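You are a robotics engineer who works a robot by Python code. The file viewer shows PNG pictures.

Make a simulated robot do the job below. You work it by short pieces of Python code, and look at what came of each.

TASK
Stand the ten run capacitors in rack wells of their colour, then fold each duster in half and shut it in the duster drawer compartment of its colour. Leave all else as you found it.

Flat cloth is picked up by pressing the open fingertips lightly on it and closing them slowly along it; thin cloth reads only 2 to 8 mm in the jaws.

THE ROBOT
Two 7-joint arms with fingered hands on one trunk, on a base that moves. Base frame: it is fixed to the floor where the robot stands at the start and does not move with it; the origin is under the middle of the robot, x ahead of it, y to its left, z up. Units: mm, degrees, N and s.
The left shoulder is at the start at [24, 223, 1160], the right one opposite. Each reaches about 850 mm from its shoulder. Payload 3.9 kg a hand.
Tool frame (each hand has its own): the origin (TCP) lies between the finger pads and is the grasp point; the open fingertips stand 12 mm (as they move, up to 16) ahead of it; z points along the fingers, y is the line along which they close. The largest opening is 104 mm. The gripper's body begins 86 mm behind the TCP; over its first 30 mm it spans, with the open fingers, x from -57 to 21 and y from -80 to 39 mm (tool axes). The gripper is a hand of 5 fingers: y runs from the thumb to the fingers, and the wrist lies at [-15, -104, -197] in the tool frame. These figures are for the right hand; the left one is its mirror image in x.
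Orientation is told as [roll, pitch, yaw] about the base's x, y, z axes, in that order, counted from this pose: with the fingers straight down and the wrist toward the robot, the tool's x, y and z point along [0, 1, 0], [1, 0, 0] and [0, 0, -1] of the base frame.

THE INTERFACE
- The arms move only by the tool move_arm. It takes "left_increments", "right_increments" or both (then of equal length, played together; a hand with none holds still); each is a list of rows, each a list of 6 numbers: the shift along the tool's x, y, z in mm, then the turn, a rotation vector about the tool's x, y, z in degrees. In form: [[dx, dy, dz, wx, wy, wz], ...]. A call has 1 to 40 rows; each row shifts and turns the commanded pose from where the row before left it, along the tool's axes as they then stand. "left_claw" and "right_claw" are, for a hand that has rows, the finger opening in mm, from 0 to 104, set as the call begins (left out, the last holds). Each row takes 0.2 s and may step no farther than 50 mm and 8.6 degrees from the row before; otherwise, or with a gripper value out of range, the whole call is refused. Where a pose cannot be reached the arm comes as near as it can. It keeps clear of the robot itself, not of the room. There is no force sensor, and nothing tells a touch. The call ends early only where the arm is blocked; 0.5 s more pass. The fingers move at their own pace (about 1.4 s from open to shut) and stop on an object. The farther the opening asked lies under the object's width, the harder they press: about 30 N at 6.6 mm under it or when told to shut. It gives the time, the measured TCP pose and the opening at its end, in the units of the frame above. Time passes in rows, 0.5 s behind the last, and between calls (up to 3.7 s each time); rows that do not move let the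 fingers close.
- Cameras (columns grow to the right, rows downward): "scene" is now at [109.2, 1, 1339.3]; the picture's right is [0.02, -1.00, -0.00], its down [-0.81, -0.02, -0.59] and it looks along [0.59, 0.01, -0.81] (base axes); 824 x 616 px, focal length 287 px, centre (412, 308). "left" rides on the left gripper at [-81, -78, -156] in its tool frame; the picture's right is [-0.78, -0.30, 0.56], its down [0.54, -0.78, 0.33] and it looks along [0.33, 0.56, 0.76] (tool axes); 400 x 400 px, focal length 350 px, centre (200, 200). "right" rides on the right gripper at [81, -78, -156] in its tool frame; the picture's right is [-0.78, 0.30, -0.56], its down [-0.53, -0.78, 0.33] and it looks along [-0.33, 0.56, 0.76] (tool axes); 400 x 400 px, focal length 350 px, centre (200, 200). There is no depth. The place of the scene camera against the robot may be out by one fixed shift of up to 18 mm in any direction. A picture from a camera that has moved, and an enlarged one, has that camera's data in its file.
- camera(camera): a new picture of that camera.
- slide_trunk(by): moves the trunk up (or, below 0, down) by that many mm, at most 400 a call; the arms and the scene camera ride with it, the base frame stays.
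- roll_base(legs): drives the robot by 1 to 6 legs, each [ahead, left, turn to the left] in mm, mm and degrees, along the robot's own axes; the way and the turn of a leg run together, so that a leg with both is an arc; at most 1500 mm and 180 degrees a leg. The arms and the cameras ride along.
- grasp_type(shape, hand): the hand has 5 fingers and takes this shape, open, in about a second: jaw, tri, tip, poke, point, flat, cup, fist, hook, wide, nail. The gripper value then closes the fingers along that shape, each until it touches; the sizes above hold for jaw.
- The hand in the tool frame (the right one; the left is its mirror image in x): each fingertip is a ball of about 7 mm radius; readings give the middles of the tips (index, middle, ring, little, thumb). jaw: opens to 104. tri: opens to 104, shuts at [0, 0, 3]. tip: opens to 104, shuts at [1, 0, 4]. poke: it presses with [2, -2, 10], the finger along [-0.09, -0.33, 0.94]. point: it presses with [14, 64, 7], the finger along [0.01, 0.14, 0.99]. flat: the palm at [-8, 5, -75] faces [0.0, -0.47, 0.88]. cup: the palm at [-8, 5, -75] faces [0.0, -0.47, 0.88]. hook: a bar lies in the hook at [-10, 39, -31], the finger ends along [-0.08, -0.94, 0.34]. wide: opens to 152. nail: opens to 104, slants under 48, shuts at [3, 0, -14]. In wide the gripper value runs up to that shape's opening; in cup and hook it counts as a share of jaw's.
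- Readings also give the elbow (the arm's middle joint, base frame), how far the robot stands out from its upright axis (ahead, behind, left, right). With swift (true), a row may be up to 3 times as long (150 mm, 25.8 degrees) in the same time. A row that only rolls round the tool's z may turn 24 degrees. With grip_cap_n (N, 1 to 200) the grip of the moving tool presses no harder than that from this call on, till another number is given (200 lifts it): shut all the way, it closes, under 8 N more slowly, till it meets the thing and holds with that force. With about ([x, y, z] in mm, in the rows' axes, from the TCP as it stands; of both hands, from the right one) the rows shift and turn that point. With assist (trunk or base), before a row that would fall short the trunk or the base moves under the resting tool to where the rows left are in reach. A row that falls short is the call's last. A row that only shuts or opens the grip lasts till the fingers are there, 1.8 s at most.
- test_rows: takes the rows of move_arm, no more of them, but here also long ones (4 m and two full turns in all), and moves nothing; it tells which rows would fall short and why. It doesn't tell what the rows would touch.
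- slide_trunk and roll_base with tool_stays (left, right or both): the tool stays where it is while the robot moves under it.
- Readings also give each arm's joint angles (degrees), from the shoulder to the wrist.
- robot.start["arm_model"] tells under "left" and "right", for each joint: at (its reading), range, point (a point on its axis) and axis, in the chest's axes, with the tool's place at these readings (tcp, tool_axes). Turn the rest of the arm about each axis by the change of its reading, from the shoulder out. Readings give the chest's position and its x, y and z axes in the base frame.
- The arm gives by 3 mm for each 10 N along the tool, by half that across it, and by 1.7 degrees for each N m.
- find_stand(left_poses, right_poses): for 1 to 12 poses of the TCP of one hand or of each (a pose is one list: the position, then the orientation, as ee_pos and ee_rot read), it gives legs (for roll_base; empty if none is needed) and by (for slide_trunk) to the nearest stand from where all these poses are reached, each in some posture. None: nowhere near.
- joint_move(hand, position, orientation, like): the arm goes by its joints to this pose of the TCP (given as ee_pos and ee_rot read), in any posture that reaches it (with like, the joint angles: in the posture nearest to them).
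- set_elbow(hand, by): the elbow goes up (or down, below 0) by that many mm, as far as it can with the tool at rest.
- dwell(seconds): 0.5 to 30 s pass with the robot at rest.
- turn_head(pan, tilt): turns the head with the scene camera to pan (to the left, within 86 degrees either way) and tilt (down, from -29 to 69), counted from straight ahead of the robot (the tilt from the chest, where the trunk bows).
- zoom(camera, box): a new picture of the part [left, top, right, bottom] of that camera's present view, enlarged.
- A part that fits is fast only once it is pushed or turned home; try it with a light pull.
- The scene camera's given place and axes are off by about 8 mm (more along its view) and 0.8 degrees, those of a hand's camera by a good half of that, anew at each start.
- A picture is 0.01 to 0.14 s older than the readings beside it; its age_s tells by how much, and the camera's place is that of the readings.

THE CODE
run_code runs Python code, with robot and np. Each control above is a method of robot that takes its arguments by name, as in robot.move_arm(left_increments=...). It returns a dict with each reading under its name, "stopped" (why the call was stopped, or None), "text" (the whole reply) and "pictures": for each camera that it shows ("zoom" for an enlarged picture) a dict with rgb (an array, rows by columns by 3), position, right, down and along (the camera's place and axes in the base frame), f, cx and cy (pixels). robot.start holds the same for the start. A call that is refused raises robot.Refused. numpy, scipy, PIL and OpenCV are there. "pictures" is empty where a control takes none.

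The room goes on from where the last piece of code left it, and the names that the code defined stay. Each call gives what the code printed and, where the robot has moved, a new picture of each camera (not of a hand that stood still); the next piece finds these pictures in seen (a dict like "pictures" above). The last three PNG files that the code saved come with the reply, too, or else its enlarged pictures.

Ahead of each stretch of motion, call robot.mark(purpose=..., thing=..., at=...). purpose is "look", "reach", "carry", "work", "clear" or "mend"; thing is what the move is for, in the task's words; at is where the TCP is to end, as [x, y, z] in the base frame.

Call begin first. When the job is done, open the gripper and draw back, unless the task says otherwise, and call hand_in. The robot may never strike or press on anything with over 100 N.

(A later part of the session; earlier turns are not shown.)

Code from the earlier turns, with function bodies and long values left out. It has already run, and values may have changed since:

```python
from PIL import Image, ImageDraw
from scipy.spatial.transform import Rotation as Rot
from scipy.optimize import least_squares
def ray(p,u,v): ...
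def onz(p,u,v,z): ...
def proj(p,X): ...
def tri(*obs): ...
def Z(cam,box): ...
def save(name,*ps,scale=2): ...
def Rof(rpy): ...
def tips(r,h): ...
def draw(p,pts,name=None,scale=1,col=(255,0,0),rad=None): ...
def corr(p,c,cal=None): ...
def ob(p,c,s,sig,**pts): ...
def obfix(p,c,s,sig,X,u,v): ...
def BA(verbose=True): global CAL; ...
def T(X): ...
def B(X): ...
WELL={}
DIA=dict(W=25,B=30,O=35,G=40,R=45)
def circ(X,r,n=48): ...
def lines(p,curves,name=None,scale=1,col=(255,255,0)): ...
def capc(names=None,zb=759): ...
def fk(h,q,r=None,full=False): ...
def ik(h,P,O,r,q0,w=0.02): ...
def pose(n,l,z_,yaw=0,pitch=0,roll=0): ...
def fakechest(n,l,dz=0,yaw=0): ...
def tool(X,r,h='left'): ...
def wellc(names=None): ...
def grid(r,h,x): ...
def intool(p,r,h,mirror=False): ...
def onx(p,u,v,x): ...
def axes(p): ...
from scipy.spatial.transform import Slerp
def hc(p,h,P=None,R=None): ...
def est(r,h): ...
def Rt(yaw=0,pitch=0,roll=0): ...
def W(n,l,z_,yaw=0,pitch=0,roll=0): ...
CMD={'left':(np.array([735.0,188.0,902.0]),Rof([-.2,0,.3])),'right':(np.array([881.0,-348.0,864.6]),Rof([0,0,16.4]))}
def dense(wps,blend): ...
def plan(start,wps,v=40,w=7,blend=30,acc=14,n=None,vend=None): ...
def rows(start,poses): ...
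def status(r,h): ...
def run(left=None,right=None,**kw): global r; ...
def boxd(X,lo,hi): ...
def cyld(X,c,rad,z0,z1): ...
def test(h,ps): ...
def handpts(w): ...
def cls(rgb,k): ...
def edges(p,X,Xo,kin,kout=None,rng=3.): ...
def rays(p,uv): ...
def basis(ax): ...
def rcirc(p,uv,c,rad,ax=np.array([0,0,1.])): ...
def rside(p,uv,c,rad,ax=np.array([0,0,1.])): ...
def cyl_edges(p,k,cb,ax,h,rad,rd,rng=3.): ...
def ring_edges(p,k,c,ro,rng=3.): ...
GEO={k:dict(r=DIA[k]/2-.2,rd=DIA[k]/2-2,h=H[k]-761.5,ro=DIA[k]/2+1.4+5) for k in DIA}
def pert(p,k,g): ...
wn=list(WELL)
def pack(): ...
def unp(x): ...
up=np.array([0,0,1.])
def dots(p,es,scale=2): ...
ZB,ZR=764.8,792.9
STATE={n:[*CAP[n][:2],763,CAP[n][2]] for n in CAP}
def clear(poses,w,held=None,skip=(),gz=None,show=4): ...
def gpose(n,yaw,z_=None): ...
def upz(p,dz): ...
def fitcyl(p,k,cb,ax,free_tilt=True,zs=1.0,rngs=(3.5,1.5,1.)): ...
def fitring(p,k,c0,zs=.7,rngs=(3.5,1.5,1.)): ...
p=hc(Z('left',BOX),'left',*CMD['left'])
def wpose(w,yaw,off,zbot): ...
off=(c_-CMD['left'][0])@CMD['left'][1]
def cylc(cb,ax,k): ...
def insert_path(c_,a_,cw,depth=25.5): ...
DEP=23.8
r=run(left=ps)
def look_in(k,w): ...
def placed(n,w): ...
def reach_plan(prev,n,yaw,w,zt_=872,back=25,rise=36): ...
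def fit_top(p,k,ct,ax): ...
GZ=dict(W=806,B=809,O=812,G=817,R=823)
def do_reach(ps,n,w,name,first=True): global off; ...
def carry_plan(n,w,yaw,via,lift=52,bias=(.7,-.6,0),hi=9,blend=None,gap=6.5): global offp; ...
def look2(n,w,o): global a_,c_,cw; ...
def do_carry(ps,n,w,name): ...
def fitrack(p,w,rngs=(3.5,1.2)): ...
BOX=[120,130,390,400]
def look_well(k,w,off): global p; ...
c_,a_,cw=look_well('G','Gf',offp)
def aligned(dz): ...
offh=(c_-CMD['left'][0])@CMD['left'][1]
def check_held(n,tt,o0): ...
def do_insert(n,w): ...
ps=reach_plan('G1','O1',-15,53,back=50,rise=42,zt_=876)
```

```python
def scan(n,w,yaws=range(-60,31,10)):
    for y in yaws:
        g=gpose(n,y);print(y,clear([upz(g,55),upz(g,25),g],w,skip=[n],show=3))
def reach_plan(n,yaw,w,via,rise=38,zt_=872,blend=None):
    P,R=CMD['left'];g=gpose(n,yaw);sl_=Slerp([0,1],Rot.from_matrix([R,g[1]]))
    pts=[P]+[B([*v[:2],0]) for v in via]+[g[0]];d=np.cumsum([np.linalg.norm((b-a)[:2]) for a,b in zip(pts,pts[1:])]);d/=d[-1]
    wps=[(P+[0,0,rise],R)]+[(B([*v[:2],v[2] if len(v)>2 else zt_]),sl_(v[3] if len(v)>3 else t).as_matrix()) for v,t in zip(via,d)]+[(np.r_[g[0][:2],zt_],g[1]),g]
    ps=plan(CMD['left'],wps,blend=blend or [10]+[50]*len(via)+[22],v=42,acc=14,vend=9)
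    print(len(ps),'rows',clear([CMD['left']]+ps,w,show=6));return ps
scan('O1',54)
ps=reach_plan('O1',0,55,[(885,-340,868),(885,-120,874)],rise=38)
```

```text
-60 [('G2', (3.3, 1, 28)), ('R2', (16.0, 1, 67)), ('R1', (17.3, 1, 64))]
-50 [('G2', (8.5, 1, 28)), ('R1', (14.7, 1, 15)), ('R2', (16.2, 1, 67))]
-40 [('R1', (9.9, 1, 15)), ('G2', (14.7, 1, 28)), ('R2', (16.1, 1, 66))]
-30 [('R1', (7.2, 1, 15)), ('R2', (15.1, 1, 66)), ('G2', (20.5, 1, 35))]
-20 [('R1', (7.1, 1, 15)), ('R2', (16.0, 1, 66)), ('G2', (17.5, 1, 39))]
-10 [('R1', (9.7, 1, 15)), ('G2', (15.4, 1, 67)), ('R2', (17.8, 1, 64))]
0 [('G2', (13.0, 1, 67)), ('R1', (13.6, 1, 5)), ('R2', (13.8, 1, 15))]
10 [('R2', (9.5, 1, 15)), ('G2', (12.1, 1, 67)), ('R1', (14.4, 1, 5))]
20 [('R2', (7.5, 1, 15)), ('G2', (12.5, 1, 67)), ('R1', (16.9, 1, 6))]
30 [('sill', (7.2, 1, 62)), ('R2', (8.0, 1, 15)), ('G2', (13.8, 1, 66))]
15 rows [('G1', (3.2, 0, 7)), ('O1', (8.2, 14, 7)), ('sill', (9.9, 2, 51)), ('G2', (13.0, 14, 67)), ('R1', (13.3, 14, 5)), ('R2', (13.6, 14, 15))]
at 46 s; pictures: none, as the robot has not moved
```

```python
do_reach(ps,'O1',55,'orange')
for w in ('Wf','Bf','Gf'): pass
WB=np.array([-1.6,.8,0])
def carry_plan(n,w,yaw,via,lift=52,bias=(.6,0,0),hi=9,blend=None,gap=6.,wb=(-1.4,.4,0)):
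    global offp
    P,R=CMD['left'];offp=off+bias
    e=wpose(w,yaw,offp,ZR+gap);e=(e[0]+B(wb),e[1])
    wps=[upz(CMD['left'],lift)];sl_=Slerp([0,1],Rot.from_matrix([R,e[1]]))
    pts=[P]+[B([*v[:2],0]) for v in via]+[e[0]];d=np.cumsum([np.linalg.norm((b-a)[:2]) for a,b in zip(pts,pts[1:])]);d/=d[-1]
    for v,t in zip(via,d): wps.append((B([*v[:2],v[2] if len(v)>2 else e[0][2]+hi+6]),sl_(v[3] if len(v)>3 else t).as_matrix()))
    wps+=[upz(e,hi),e]
    ps=plan(CMD['left'],wps,blend=blend or [25]+[45]*len(via)+[hi],v=40,acc=12,vend=7)
    cl=clear([CMD['left']]+ps,DIA[n[0]],n,gz=off[2]+2,show=6);print(len(ps),'rows',cl);return ps
ps=carry_plan('O1','Of',-3,[(858,-170),(858,-325)],lift=50)
```

```text
left T [947.8 -35.9 813.4] read-cmd [1.3 1.2 1.4] fk-cmd [-0.7  2.5  2.4] rot [ 0.2  0.1 -0.2] open 55.0 q [43.0, 43.9, -45.4, 96.2, 34.5, -68.1, 38.9] stopped None t 51.3
bottom in tool [-1.64 -0.12 47.25] {'top': 36, 'bot': 24, 'side': 48} [[-9.6, 35.3, 4.4], [7.5, 35.0, 4.1], [25.2, -6.1, -56.0], [35.9, -8.8, -62.5], [-0.5, -34.5, 2.9]]
15 rows [('rack', (3.9, 14, 132)), ('sill', (12.2, 14, 51)), ('G2', (13.0, 0, 67)), ('R2', (16.9, 0, 15)), ('R1', (18.7, 0, 15)), ('B1', (25.4, 9, 19))]
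at 51 s; pictures: scene, left, a.png, b.png
```

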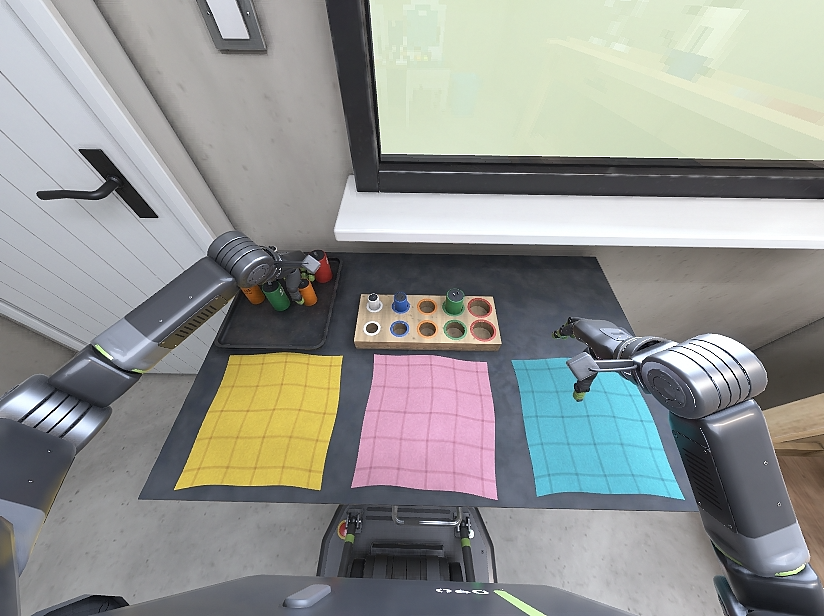

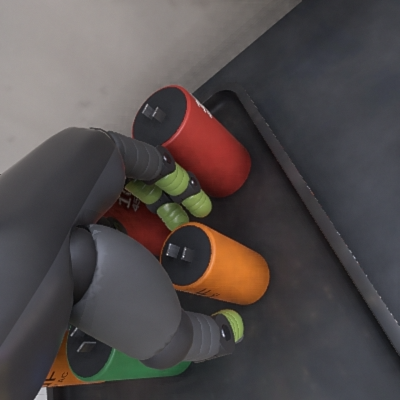

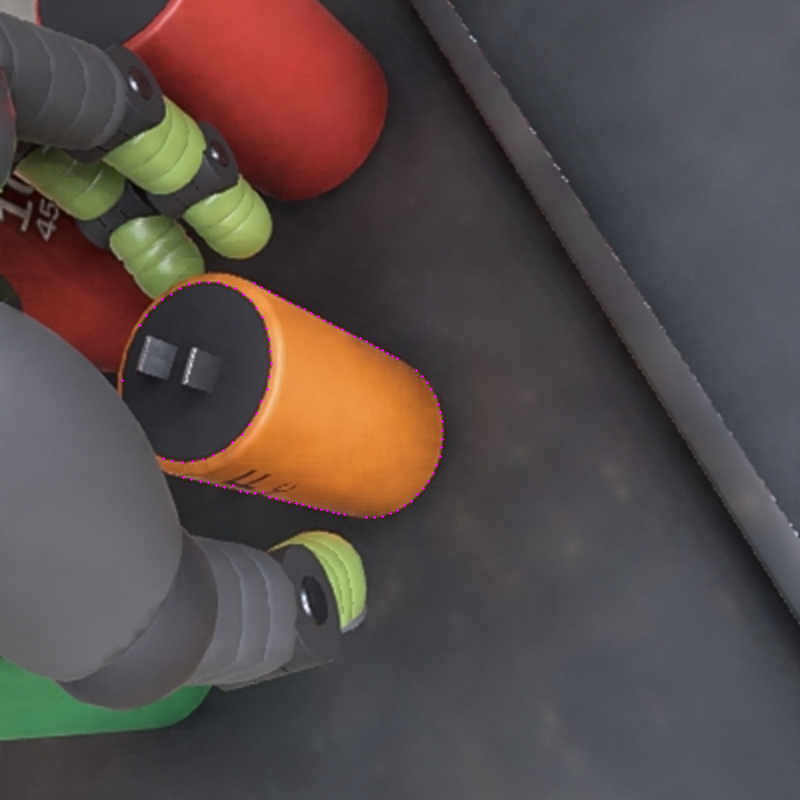

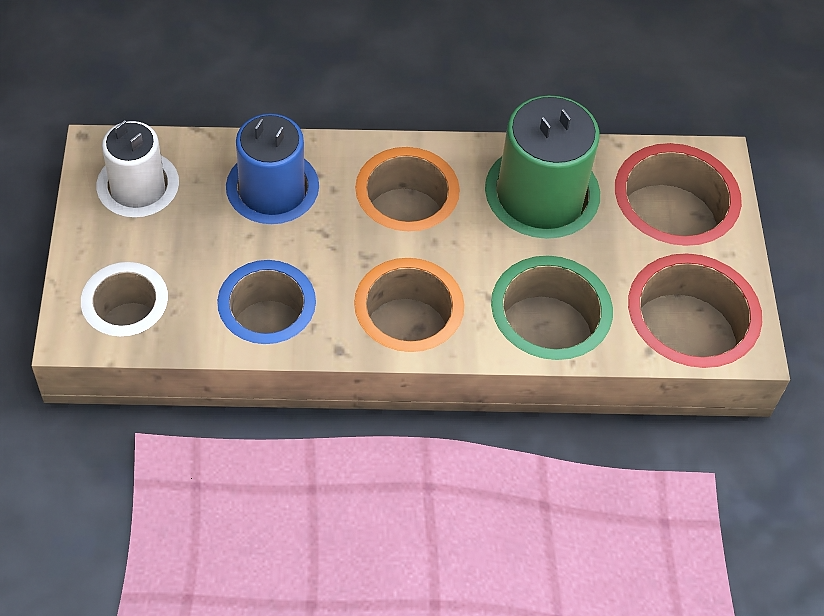

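```python
do_carry(ps,'O1','Of','orange')
```

```text
left T [ 917.9 -328.2  845.6] read-cmd [ 1.5 -0.1 -0.5] fk-cmd [-0.8  0.5  1.2] rot [0.1 0.2 0.3] open 27.4 q [53.2, 7.4, -60.0, 90.9, 16.4, -89.9, 57.1] stopped None t 56.3
[[-8.8, 20.9, 4.5], [8.8, 19.9, 4.4], [24.9, -5.7, -65.5], [37.3, -5.1, -70.6], [0.2, -22.9, 3.2]]
held bottom (tool) [-0.45 -0.24 47.35] tilt deg (n,l) [ 0.56 -0.33] {'top': 27, 'bot': 7, 'side': 22}
well-model [-1.03  0.48 -0.31] 168 well-bottom [ 0.46 -0.51 -6.21]
scene: tilt [-1.62 -0.31] well-bottom [-0.35 -0.48 -5.78] {'top': 7, 'bot': 14, 'side': 36} 35
at 56 s; pictures: scene, left, a.png, b.png
```

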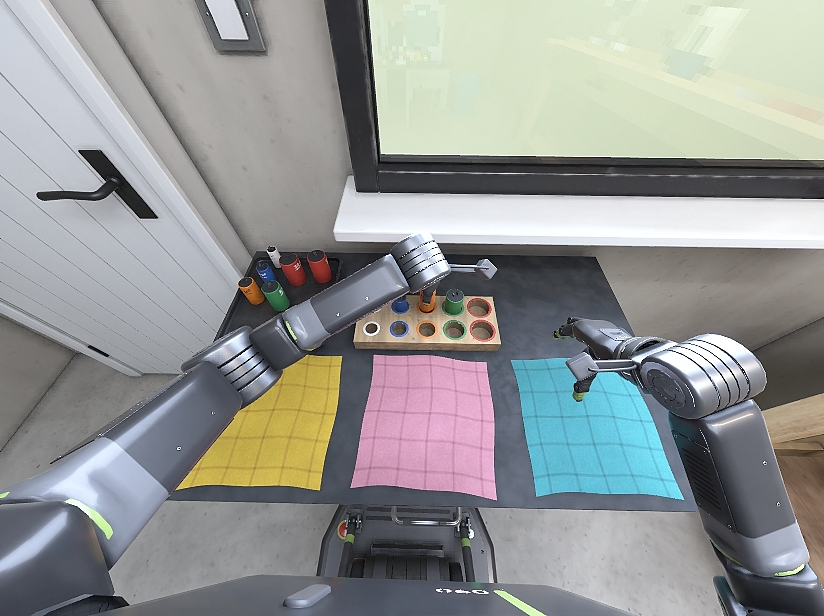

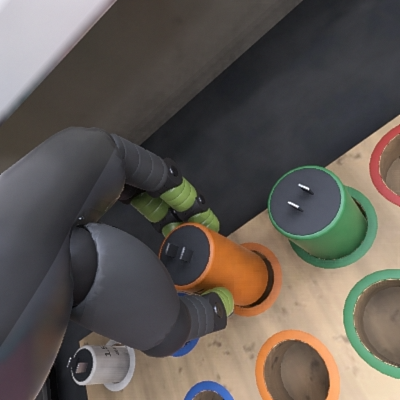

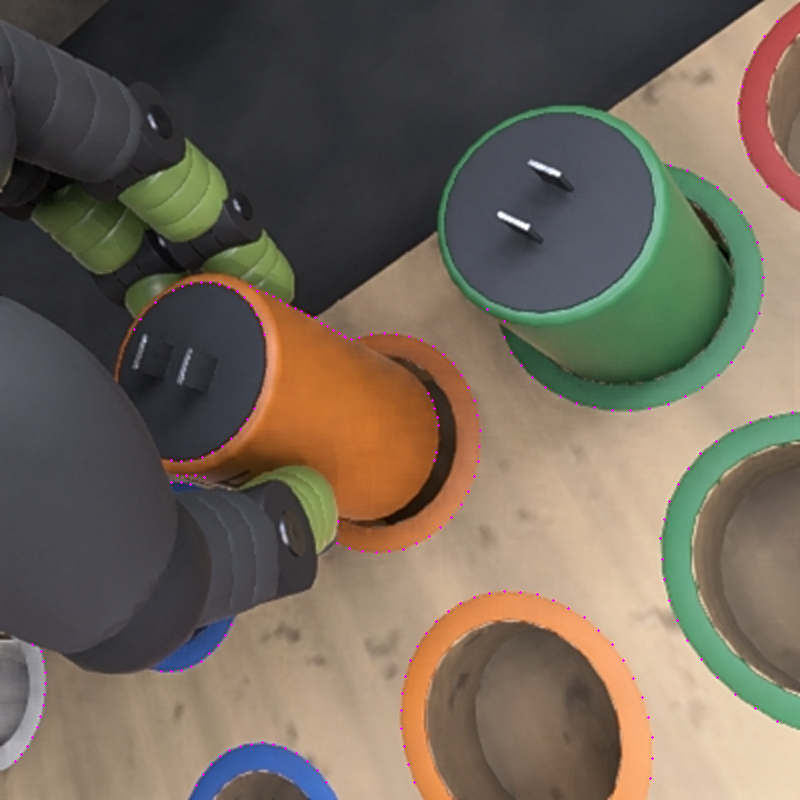

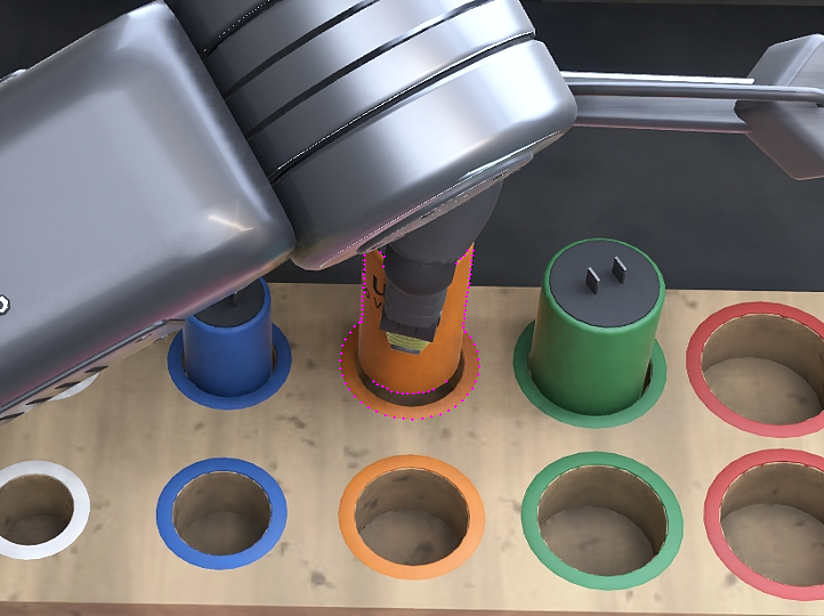

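```python
cw=cw+B([-.3,0,0])
ok=do_insert('O1','Of')
scan('R1',63)
ps=reach_plan('R1',-35,62,[(890,-280,866,.05),(885,-110,876,.5),(985,-50,876,.95)],rise=38,zt_=874)
```

```text
[('rack', (12.6, 5, 9)), ('B1', (15.3, 5, 67)), ('sill', (15.8, 0, 51)), ('G1', (28.4, 3, 7))]
left T [ 918.  -328.8  830. ] read-cmd [ 1.5 -0.1 -0.9] fk-cmd [-0.4  1.1  0.7] rot [-0.   0.2  0.2] open 27.4 q [51.9, 7.5, -60.6, 89.7, 15.3, -87.8, 57.3] stopped None t 57.3
top moved in hand [ 0.27  0.23 -0.48] 29 dz -0.9 ok True
left T [ 917.2 -329.2  815.9] read-cmd [ 0.7 -0.5 -0.2] fk-cmd [-0.7 -0.2  1.9] rot [-0.   0.2  0.3] open 27.5 q [51.3, 7.7, -62.0, 88.5, 14.8, -85.7, 58.3] stopped None t 58.4
top moved in hand [ 0.17  0.17 -0.33] 32 dz -0.2 ok True
-60 [('R2', (-2.1, 1, 29)), ('sill', (34.4, 0, 40)), ('wall', (54.2, 0, 55))]
-50 [('R2', (4.1, 1, 29)), ('sill', (37.2, 0, 40)), ('wall', (53.1, 1, 55))]
-40 [('R2', (11.1, 1, 29)), ('sill', (40.9, 0, 40)), ('wall', (53.4, 1, 55))]
-30 [('R2', (18.4, 1, 29)), ('sill', (35.4, 1, 62)), ('wall', (55.2, 1, 55))]
-20 [('sill', (16.5, 1, 62)), ('R2', (18.1, 1, 35)), ('wall', (58.4, 1, 55))]
-10 [('sill', (-2.6, 1, 62)), ('R2', (17.1, 1, 67)), ('wall', (60.8, 1, 15))]
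0 [('sill', (-21.6, 1, 62)), ('R2', (15.8, 1, 67)), ('wall', (61.7, 1, 15))]
10 [('sill', (-28.0, 1, 62)), ('R2', (15.4, 1, 67)), ('wall', (63.9, 0, 15))]
20 [('sill', (-28.0, 1, 62)), ('R2', (15.9, 1, 67)), ('wall', (64.7, 1, 40))]
30 [('sill', (-28.0, 1, 62)), ('R2', (15.1, 1, 64)), ('wall', (66.4, 0, 40))]
15 rows [('R1', (5.8, 14, 7)), ('sill', (9.7, 8, 40)), ('O1', (10.3, 0, 7)), ('rack', (12.7, 0, 9)), ('R2', (14.8, 14, 29)), ('B1', (15.3, 0, 67))]
at 58 s; pictures: scene, left, c.png
```

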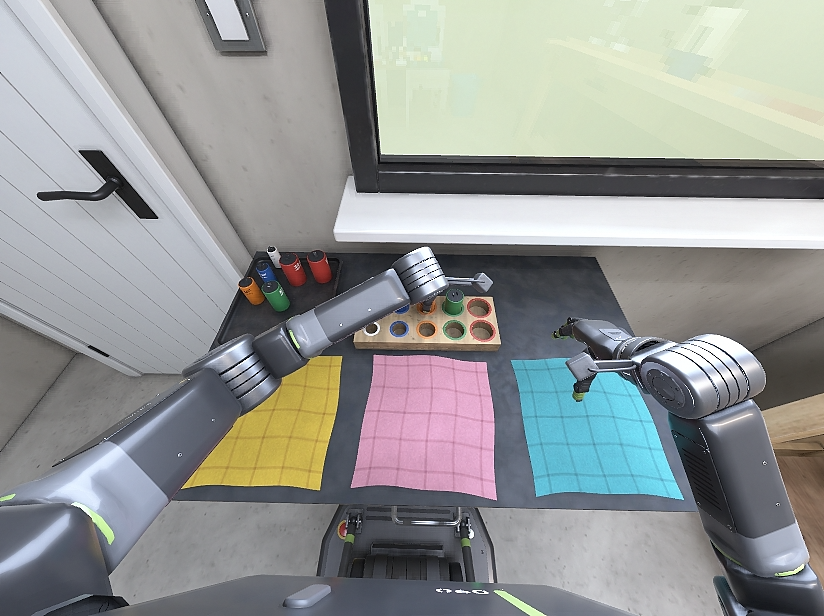

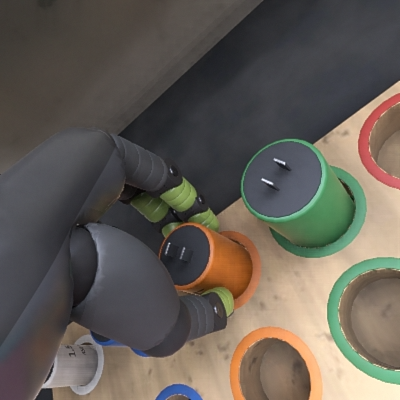

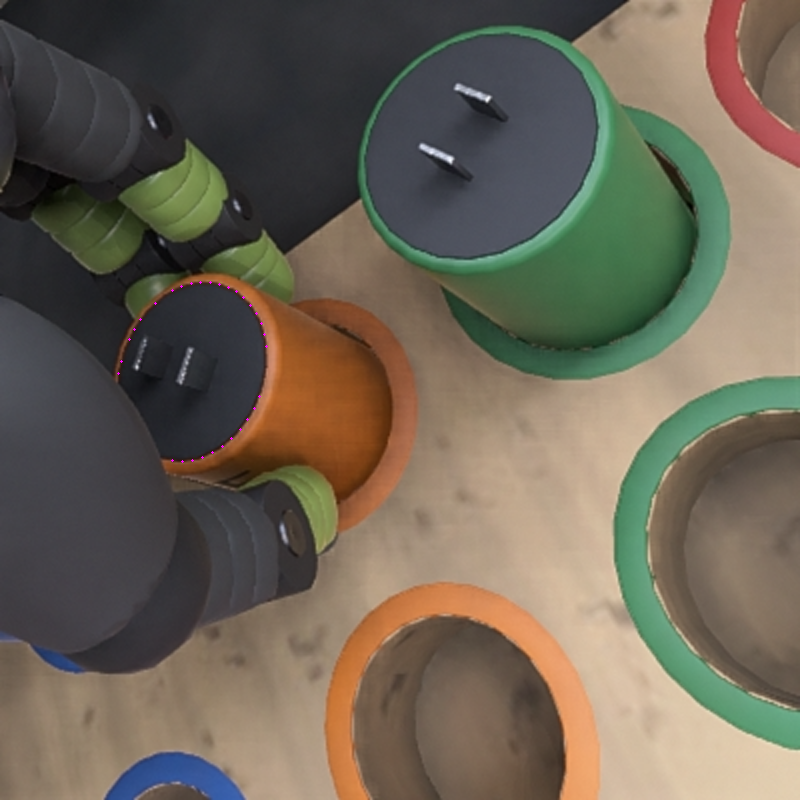

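```python
ps=reach_plan('R1',-32,63,[(888,-280,866,.05),(880,-95,874,.5),(985,-48,874,.97)],rise=38,zt_=874)
do_reach(ps,'R1',63,'red')
ps=carry_plan('R1','Rf',0,[(960,-52,872,.02),(865,-95,872,.3),(845,-400,868,.9)],lift=40,hi=6,blend=[25,40,50,50,6],wb=(-1.6,1,0));test('left',ps)
```

```text
15 rows [('R1', (6.2, 14, 7)), ('O1', (10.6, 0, 65)), ('rack', (12.7, 0, 9)), ('sill', (13.2, 3, 50)), ('B1', (15.3, 0, 67)), ('R2', (16.9, 14, 29))]
left T [1029.7  -54.1  823.2] read-cmd [2.3 0.3 0.2] fk-cmd [0.4 1.1 0.8] rot [-0.1  0.  -0.2] open 64.1 q [56.9, 33.7, -46.4, 65.4, 64.2, -59.3, -16.0] stopped None t 63.2
bottom in tool [-1.68  0.7  58.17] {'top': 33, 'bot': 24, 'side': 48} [[-8.8, 38.8, 5.3], [9.0, 38.2, 3.8], [25.1, -7.8, -54.8], [36.0, -7.7, -62.5], [0.4, -39.7, 3.1]]
19 rows [('rack', (3.9, 18, 132)), ('sill', (5.4, 17, 41)), ('G1', (7.3, 15, 102)), ('R2', (18.0, 0, 29)), ('W1', (23.4, 8, 136)), ('B1', (25.6, 10, 120))]
every row is in reach
left fingertips at the last pose, as now bent (base frame): [[1048.0, -174.0, 852.0], [1042.0, -157.0, 853.0], [994.0, -154.0, 912.0], [990.0, -144.0, 919.0], [970.0, -187.0, 854.0]]
at 63 s; pictures: scene, left, a.png, b.png
```

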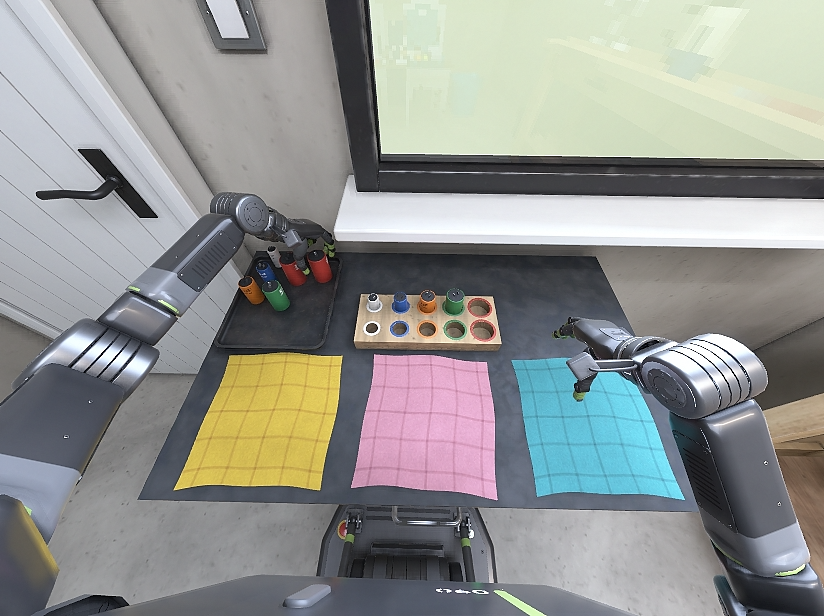

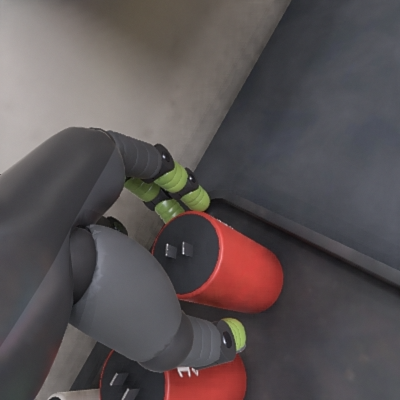

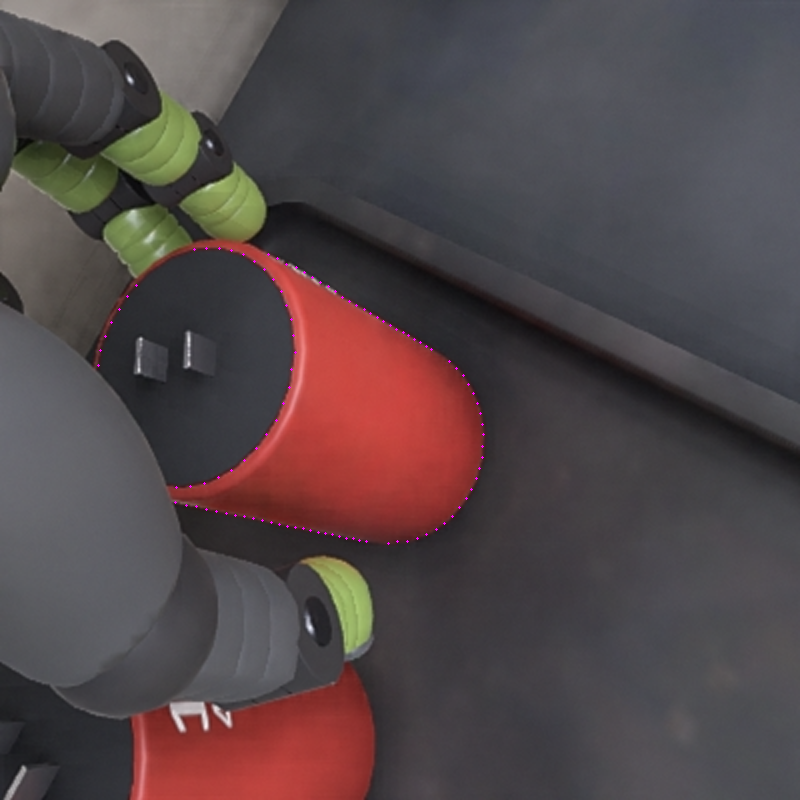

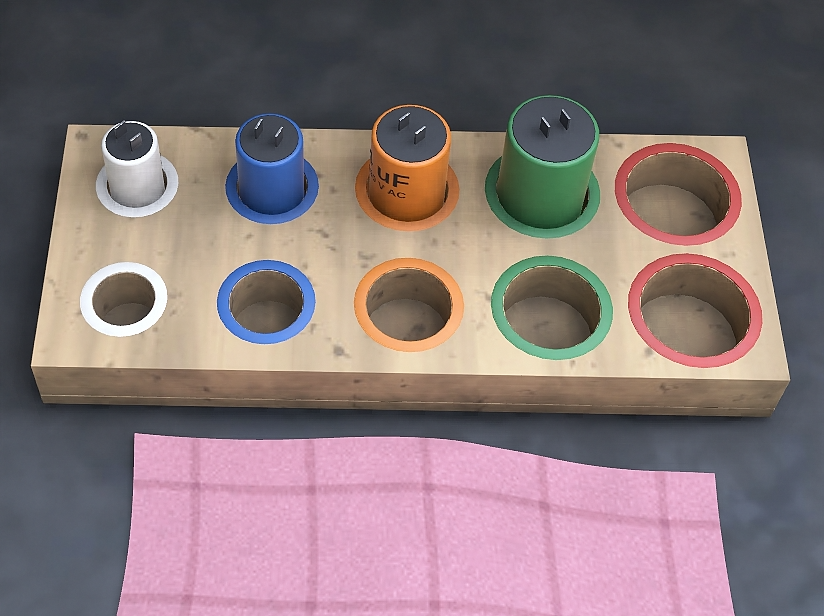

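```python
ps=carry_plan('R1','Rf',2,[(960,-52,872,.02),(865,-95,872,.3),(845,-450,866,.95)],lift=40,hi=2.5,blend=[25,40,50,50,3],wb=(-1.8,1,0),gap=5.5)
do_carry(ps,'R1','Rf','red')
```

```text
20 rows [('rack', (3.4, 19, 132)), ('sill', (7.7, 19, 41)), ('G1', (17.7, 19, 100)), ('R2', (18.0, 0, 29)), ('W1', (22.5, 9, 135)), ('B1', (24.4, 11, 120))]
left T [ 917.7 -453.   856.7] read-cmd [ 0.9 -1.1  0.1] fk-cmd [0.8 1.6 1.6] rot [ 0.3 -0.1  0. ] open 36.7 q [70.9, -10.2, -80.3, 68.0, 28.5, -85.6, 77.6] stopped None t 68.4
[[-9.2, 25.3, 3.8], [9.0, 24.2, 4.0], [25.0, -3.5, -65.4], [37.4, -6.7, -70.0], [0.7, -28.5, 2.8]]
held bottom (tool) [-1.34 -0.38 58.33] tilt deg (n,l) [ 0.44 -0.29] {'top': 31, 'bot': 22, 'side': 25}
well-model [-1.92  0.91 -0.41] 90 well-bottom [ 0.95  0.21 -5.75]
scene: tilt [ 0.28 -0.53] well-bottom [ 0.83  0.05 -5.4 ] {'top': 5, 'bot': 23, 'side': 11} 33
at 68 s; pictures: scene, left, a.png, b.png
```

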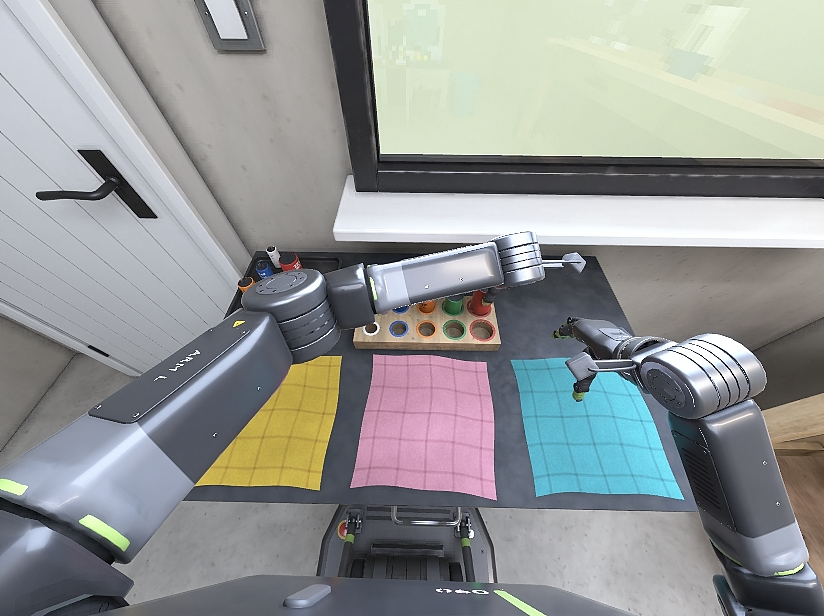

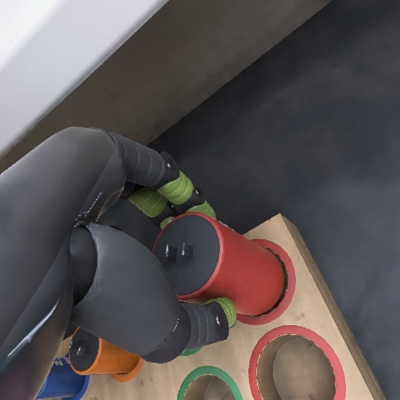

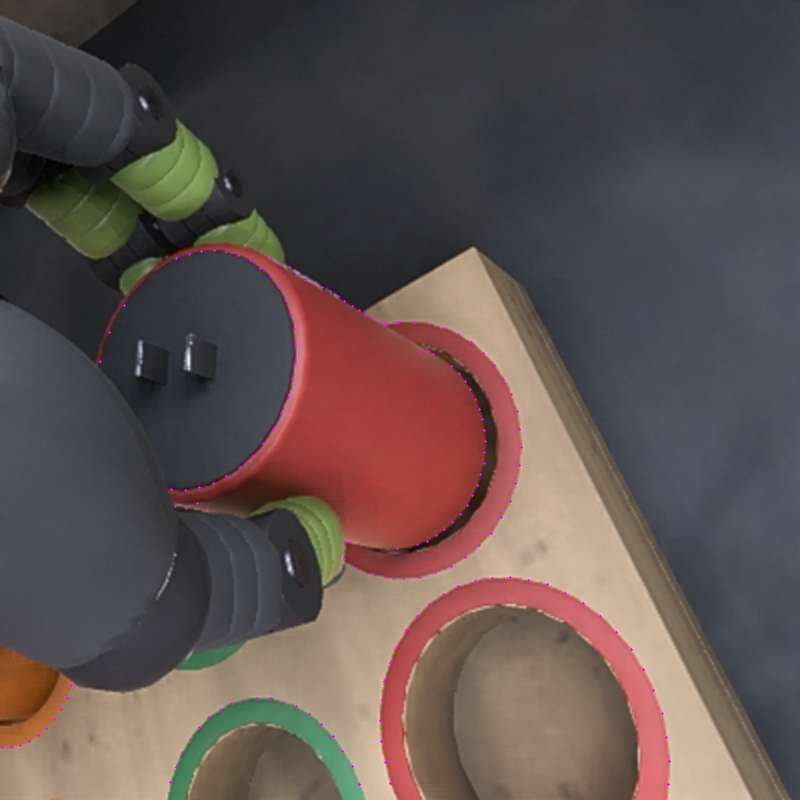

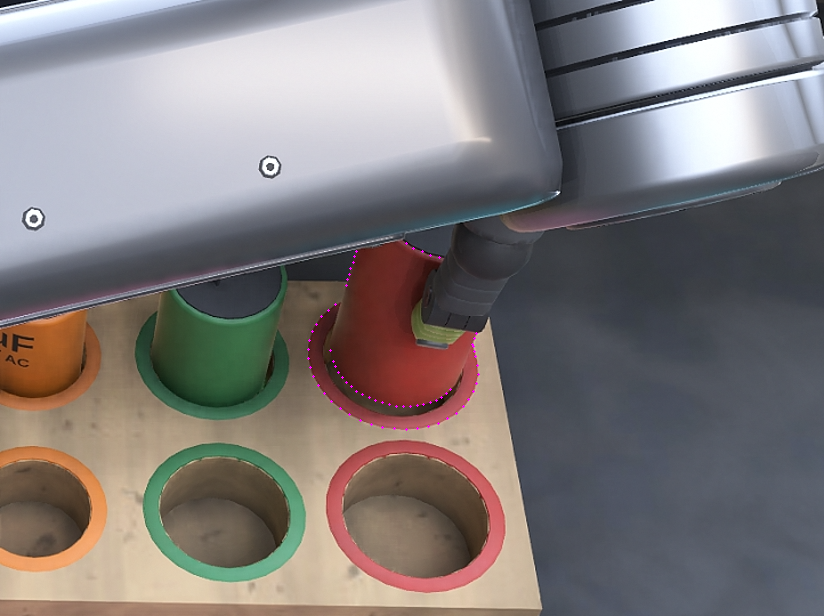

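```python
ok=do_insert('R1','Rf')
scan('G2',58)
ps=reach_plan('G2',-20,60,[(880,-425,877,.02),(872,-130,877,.7)],rise=31,zt_=874,blend=[7,25,50,22])
```

```text
[('sill', (7.6, 0, 41)), ('G1', (15.3, 7, 67)), ('rack', (23.5, 7, 9)), ('O1', (65.0, 7, 67))]
left T [ 919.1 -450.5  841. ] read-cmd [ 1.4  1.1 -0.8] fk-cmd [ 0.2 -0.4  1.3] rot [ 0.3 -0.1  0.1] open 36.7 q [74.1, -9.8, -87.6, 66.8, 33.9, -81.5, 82.1] stopped None t 69.8
top moved in hand [ 0.29  0.25 -0.51] 31 dz -0.8 ok True
left T [ 919.1 -450.6  828.4] read-cmd [1.4 1.  1.4] fk-cmd [-0.1 -0.7  2.2] rot [ 0.3 -0.1  0.1] open 36.7 q [72.7, -10.0, -88.2, 65.7, 32.8, -80.1, 82.3] stopped None t 70.7
top moved in hand [ 0.25  0.23 -0.44] 33 dz 1.4 ok True
-60 [('O2', (20.7, 1, 29)), ('R2', (22.1, 1, 64)), ('B2', (35.1, 1, 67))]
-50 [('R2', (17.2, 1, 16)), ('O2', (27.3, 1, 35)), ('B2', (35.6, 1, 67))]
-40 [('R2', (12.6, 1, 16)), ('O2', (24.4, 1, 39)), ('B2', (35.0, 1, 66))]
-30 [('R2', (10.0, 1, 16)), ('O2', (22.5, 1, 67)), ('B2', (34.2, 1, 66))]
-20 [('R2', (10.0, 1, 16)), ('O2', (20.4, 1, 67)), ('B2', (34.1, 1, 17))]
-10 [('R2', (12.5, 1, 16)), ('O2', (20.4, 1, 67)), ('B2', (27.8, 1, 17))]
0 [('R2', (15.5, 1, 6)), ('O2', (22.3, 1, 67)), ('B2', (22.5, 1, 17))]
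10 [('R2', (16.4, 1, 6)), ('B2', (18.9, 1, 17)), ('O2', (21.0, 1, 66))]
20 [('B2', (17.5, 1, 17)), ('R2', (19.2, 1, 7)), ('O2', (19.9, 1, 17))]
30 [('O2', (12.9, 1, 17)), ('B2', (18.4, 1, 17)), ('R2', (23.4, 1, 7))]
18 rows [('R1', (3.8, 0, 7)), ('sill', (7.6, 2, 41)), ('G2', (7.6, 17, 7)), ('R2', (9.3, 17, 16)), ('G1', (15.3, 0, 67)), ('O2', (20.4, 17, 67))]
at 71 s; pictures: scene, left, c.png
```

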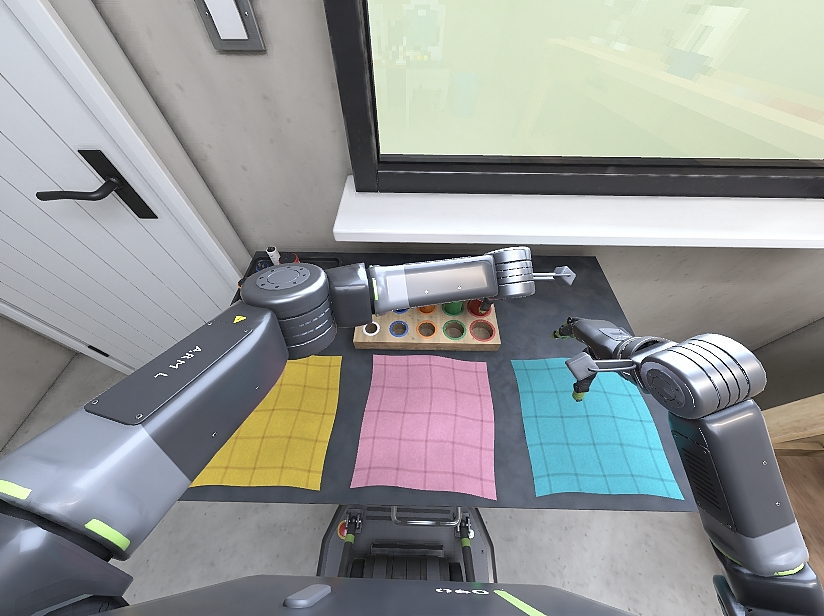

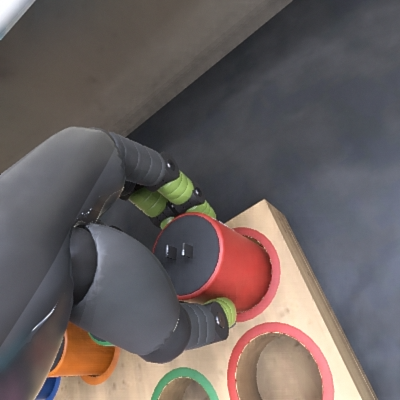

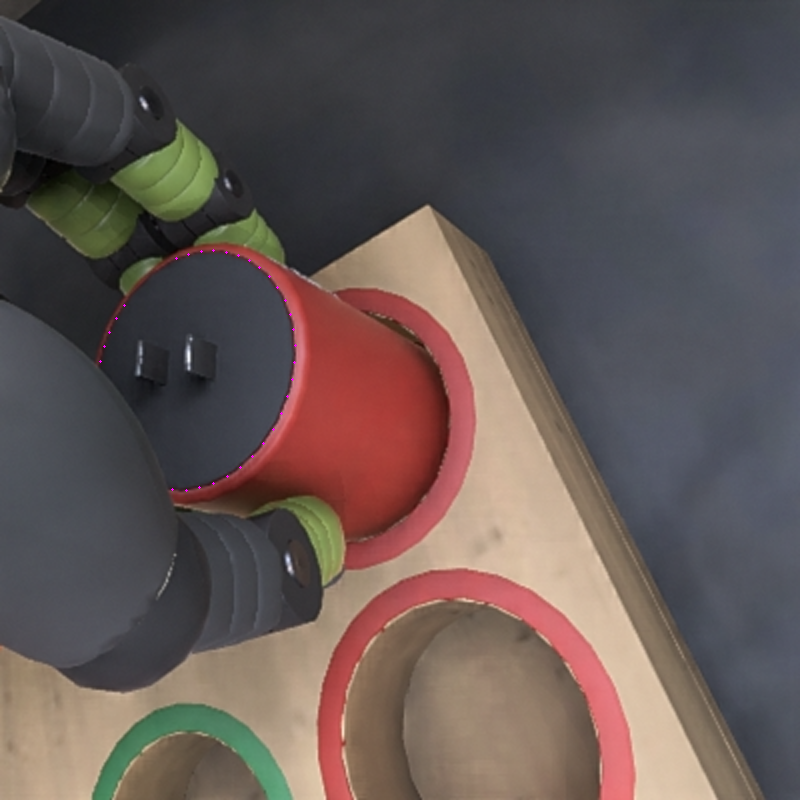

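```python
import copy
def trial(order,gz=None):
    keep=copy.deepcopy(STATE);out=[]
    for n in order:
        k=n[0];w=k+'n';z_=(gz or GZ)[k]
        bp=max(((clear([upz(gpose(n,y,z_),55),upz(gpose(n,y,z_),25),gpose(n,y,z_)],DIA[k]+16,skip=[n],show=1)[0][1][0],y) for y in range(-60,31,10)))
        res=[]
        for y in range(-75,-19,10):
            e=(np.r_[WELL[w][:2],z_+4],Rt(y));c=[x for x in clear([upz(e,30),e],DIA[k]+12,skip=[n],show=3) if x[0]!='rack'][0];res.append((y,c[0],c[1][0]))
        print(n,'pick',bp,res);placed(n,w)
    STATE.update(keep)
trial(['G2','R2','O2','B2','W2']);print();trial(['O2','G2','R2','B2','W2'])
```

```text
G2 pick (20.8, -60) [(-75, 'G1', 14.0), (-65, 'G1', 12.8), (-55, 'G1', 11.5), (-45, 'G1', 5.1), (-35, 'G1', -1.1), (-25, 'G1', -5.9)]
R2 pick (32.9, -20) [(-75, 'G2', -3.0), (-65, 'G2', 1.6), (-55, 'G2', 7.5), (-45, 'R1', 2.4), (-35, 'R1', -4.3), (-25, 'R1', -9.7)]
O2 pick (10.1, 30) [(-75, 'G2', -3.0), (-65, 'G2', -1.7), (-55, 'G2', 1.5), (-45, 'G2', 6.2), (-35, 'O1', 2.1), (-25, 'O1', -2.3)]
B2 pick (20.2, -60) [(-75, 'O2', 1.2), (-65, 'O2', 2.1), (-55, 'O2', 5.0), (-45, 'O2', 9.2), (-35, 'B1', 5.4), (-25, 'B1', 1.4)]
W2 pick (26.7, 30) [(-75, 'B2', 5.4), (-65, 'B2', 6.1), (-55, 'B2', 8.5), (-45, 'B2', 12.3), (-35, 'W1', 8.7), (-25, 'W1', 5.0)]

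O2 pick (10.1, 30) [(-75, 'O1', 14.7), (-65, 'O1', 13.8), (-55, 'O1', 13.1), (-45, 'O1', 7.9), (-35, 'O1', 2.1), (-25, 'O1', -2.3)]
G2 pick (22.1, -60) [(-75, 'O2', 0.8), (-65, 'O2', 5.2), (-55, 'O2', 10.7), (-45, 'G1', 5.1), (-35, 'G1', -1.1), (-25, 'G1', -5.9)]
R2 pick (32.9, -20) [(-75, 'G2', -3.0), (-65, 'G2', 1.6), (-55, 'G2', 7.5), (-45, 'R1', 2.4), (-35, 'R1', -4.3), (-25, 'R1', -9.7)]
B2 pick (20.2, -60) [(-75, 'O2', 1.2), (-65, 'O2', 2.1), (-55, 'O2', 5.0), (-45, 'O2', 9.2), (-35, 'B1', 5.4), (-25, 'B1', 1.4)]
W2 pick (26.7, 30) [(-75, 'B2', 5.4), (-65, 'B2', 6.1), (-55, 'B2', 8.5), (-45, 'B2', 12.3), (-35, 'W1', 8.7), (-25, 'W1', 5.0)]
at 71 s; pictures: none, as the robot has not moved
```

```python
ps=reach_plan('G2',-50,62,[(880,-425,877,.02),(868,-130,877,.65)],rise=31,zt_=872,blend=[7,25,50,22]);test('left',ps)
do_reach(ps,'G2',62,'green')
ps=carry_plan('G2','Gn',-58,[(845,-150,868),(845,-340,868)],lift=44,wb=(-1,.5,0));test('left',ps)
```

```text
18 rows [('R1', (4.6, 0, 7)), ('sill', (7.6, 1, 41)), ('G2', (8.0, 17, 65)), ('G1', (15.3, 0, 67)), ('R2', (16.5, 17, 16)), ('rack', (23.6, 0, 19))]
every row is in reach
left fingertips at the last pose, as now bent (base frame): [[902.0, 269.0, 813.0], [911.0, 285.0, 813.0], [896.0, 314.0, 882.0], [901.0, 325.0, 887.0], [863.0, 307.0, 814.0]]
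left T [932.4  31.1 816. ] read-cmd [ 1.4  0.3 -1. ] fk-cmd [0.3 1.  1.6] rot [0.1 0.2 0.2] open 62.5 q [69.9, 59.0, -81.6, 77.7, 106.2, -46.5, -43.8] stopped None t 76.6
bottom in tool [-1.62  2.15 52.32] {'top': 27, 'bot': 21, 'side': 28} [[-9.0, 38.6, 3.9], [8.4, 38.0, 4.4], [25.8, -7.7, -55.8], [35.5, -7.8, -62.1], [0.8, -39.0, 3.4]]
17 rows [('rack', (3.9, 16, 132)), ('G1', (19.0, 16, 19)), ('R2', (20.1, 0, 15)), ('O2', (27.3, 0, 35)), ('R1', (27.7, 16, 17)), ('O1', (34.2, 12, 117))]
every row is in reach
left fingertips at the last pose, as now bent (base frame): [[953.0, -166.0, 848.0], [965.0, -154.0, 848.0], [942.0, -111.0, 908.0], [949.0, -102.0, 914.0], [902.0, -108.0, 849.0]]
at 77 s; pictures: scene, left, a.png, b.png
```

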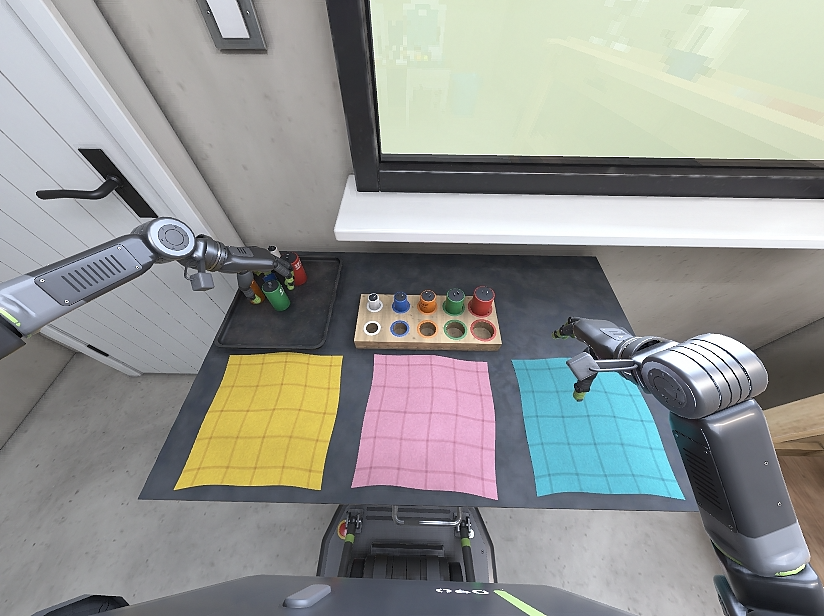

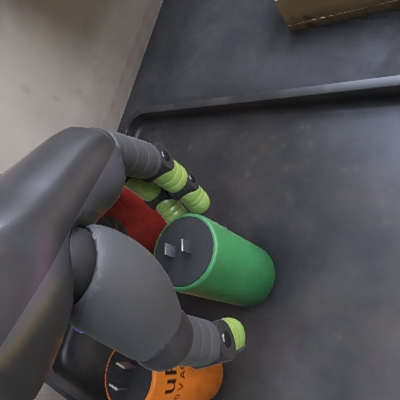

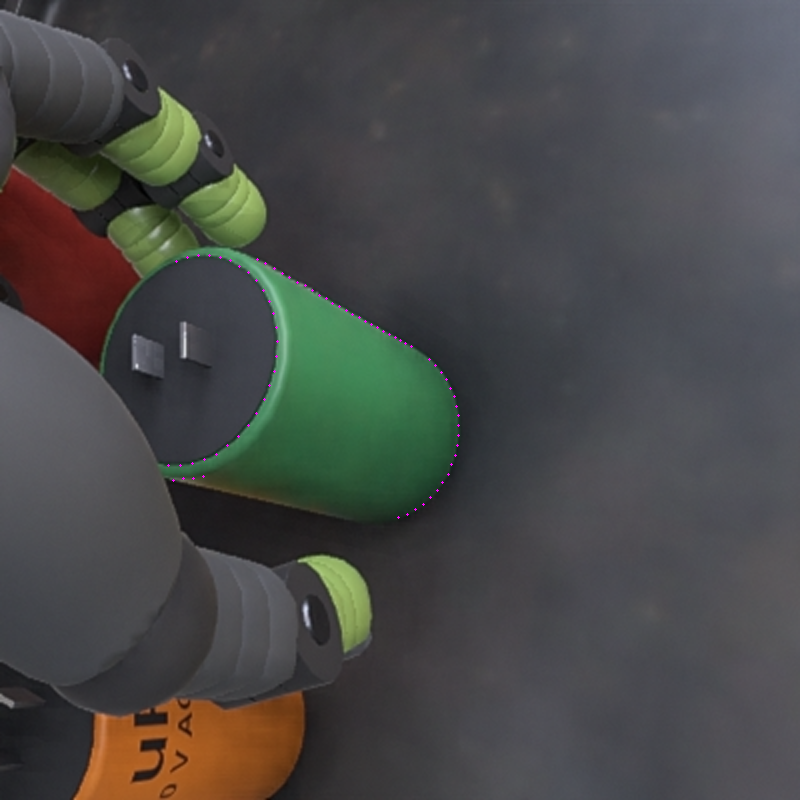

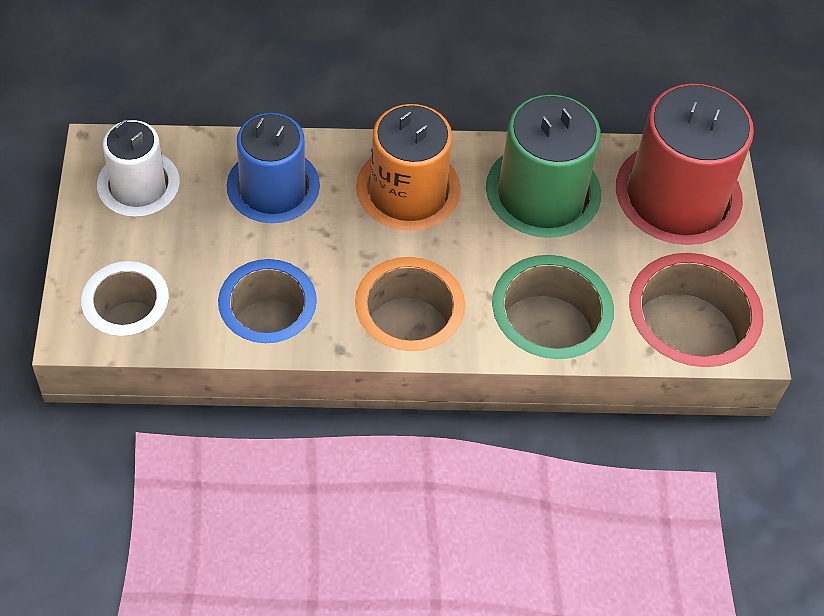

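```python
do_carry(ps,'G2','Gn','green')
```

```text
left T [ 856.5 -390.6  851.3] read-cmd [ 1.5 -0.9  0.1] fk-cmd [-0.6 -0.2  1.7] rot [ 0.  -0.1  0.3] open 31.6 q [76.5, 16.2, -89.4, 93.5, 59.2, -52.6, 25.2] stopped None t 82.3
[[-7.8, 21.9, 4.1], [8.4, 20.9, 4.5], [25.0, -4.4, -65.8], [36.9, -4.6, -71.2], [0.7, -26.8, 2.6]]
held bottom (tool) [-1.28 -0.78 52.06] tilt deg (n,l) [ 0.09 -0.53] {'top': 29, 'bot': 14, 'side': 14}
well-model [-1.28  0.12 -0.87] 145 well-bottom [ 1.5  -2.73 -7.13]
scene: tilt [ 0.64 -0.73] well-bottom [ 1.11 -2.83 -6.24] {'top': 4, 'bot': 18, 'side': 1} 31
at 82 s; pictures: scene, left, a.png, b.png
```

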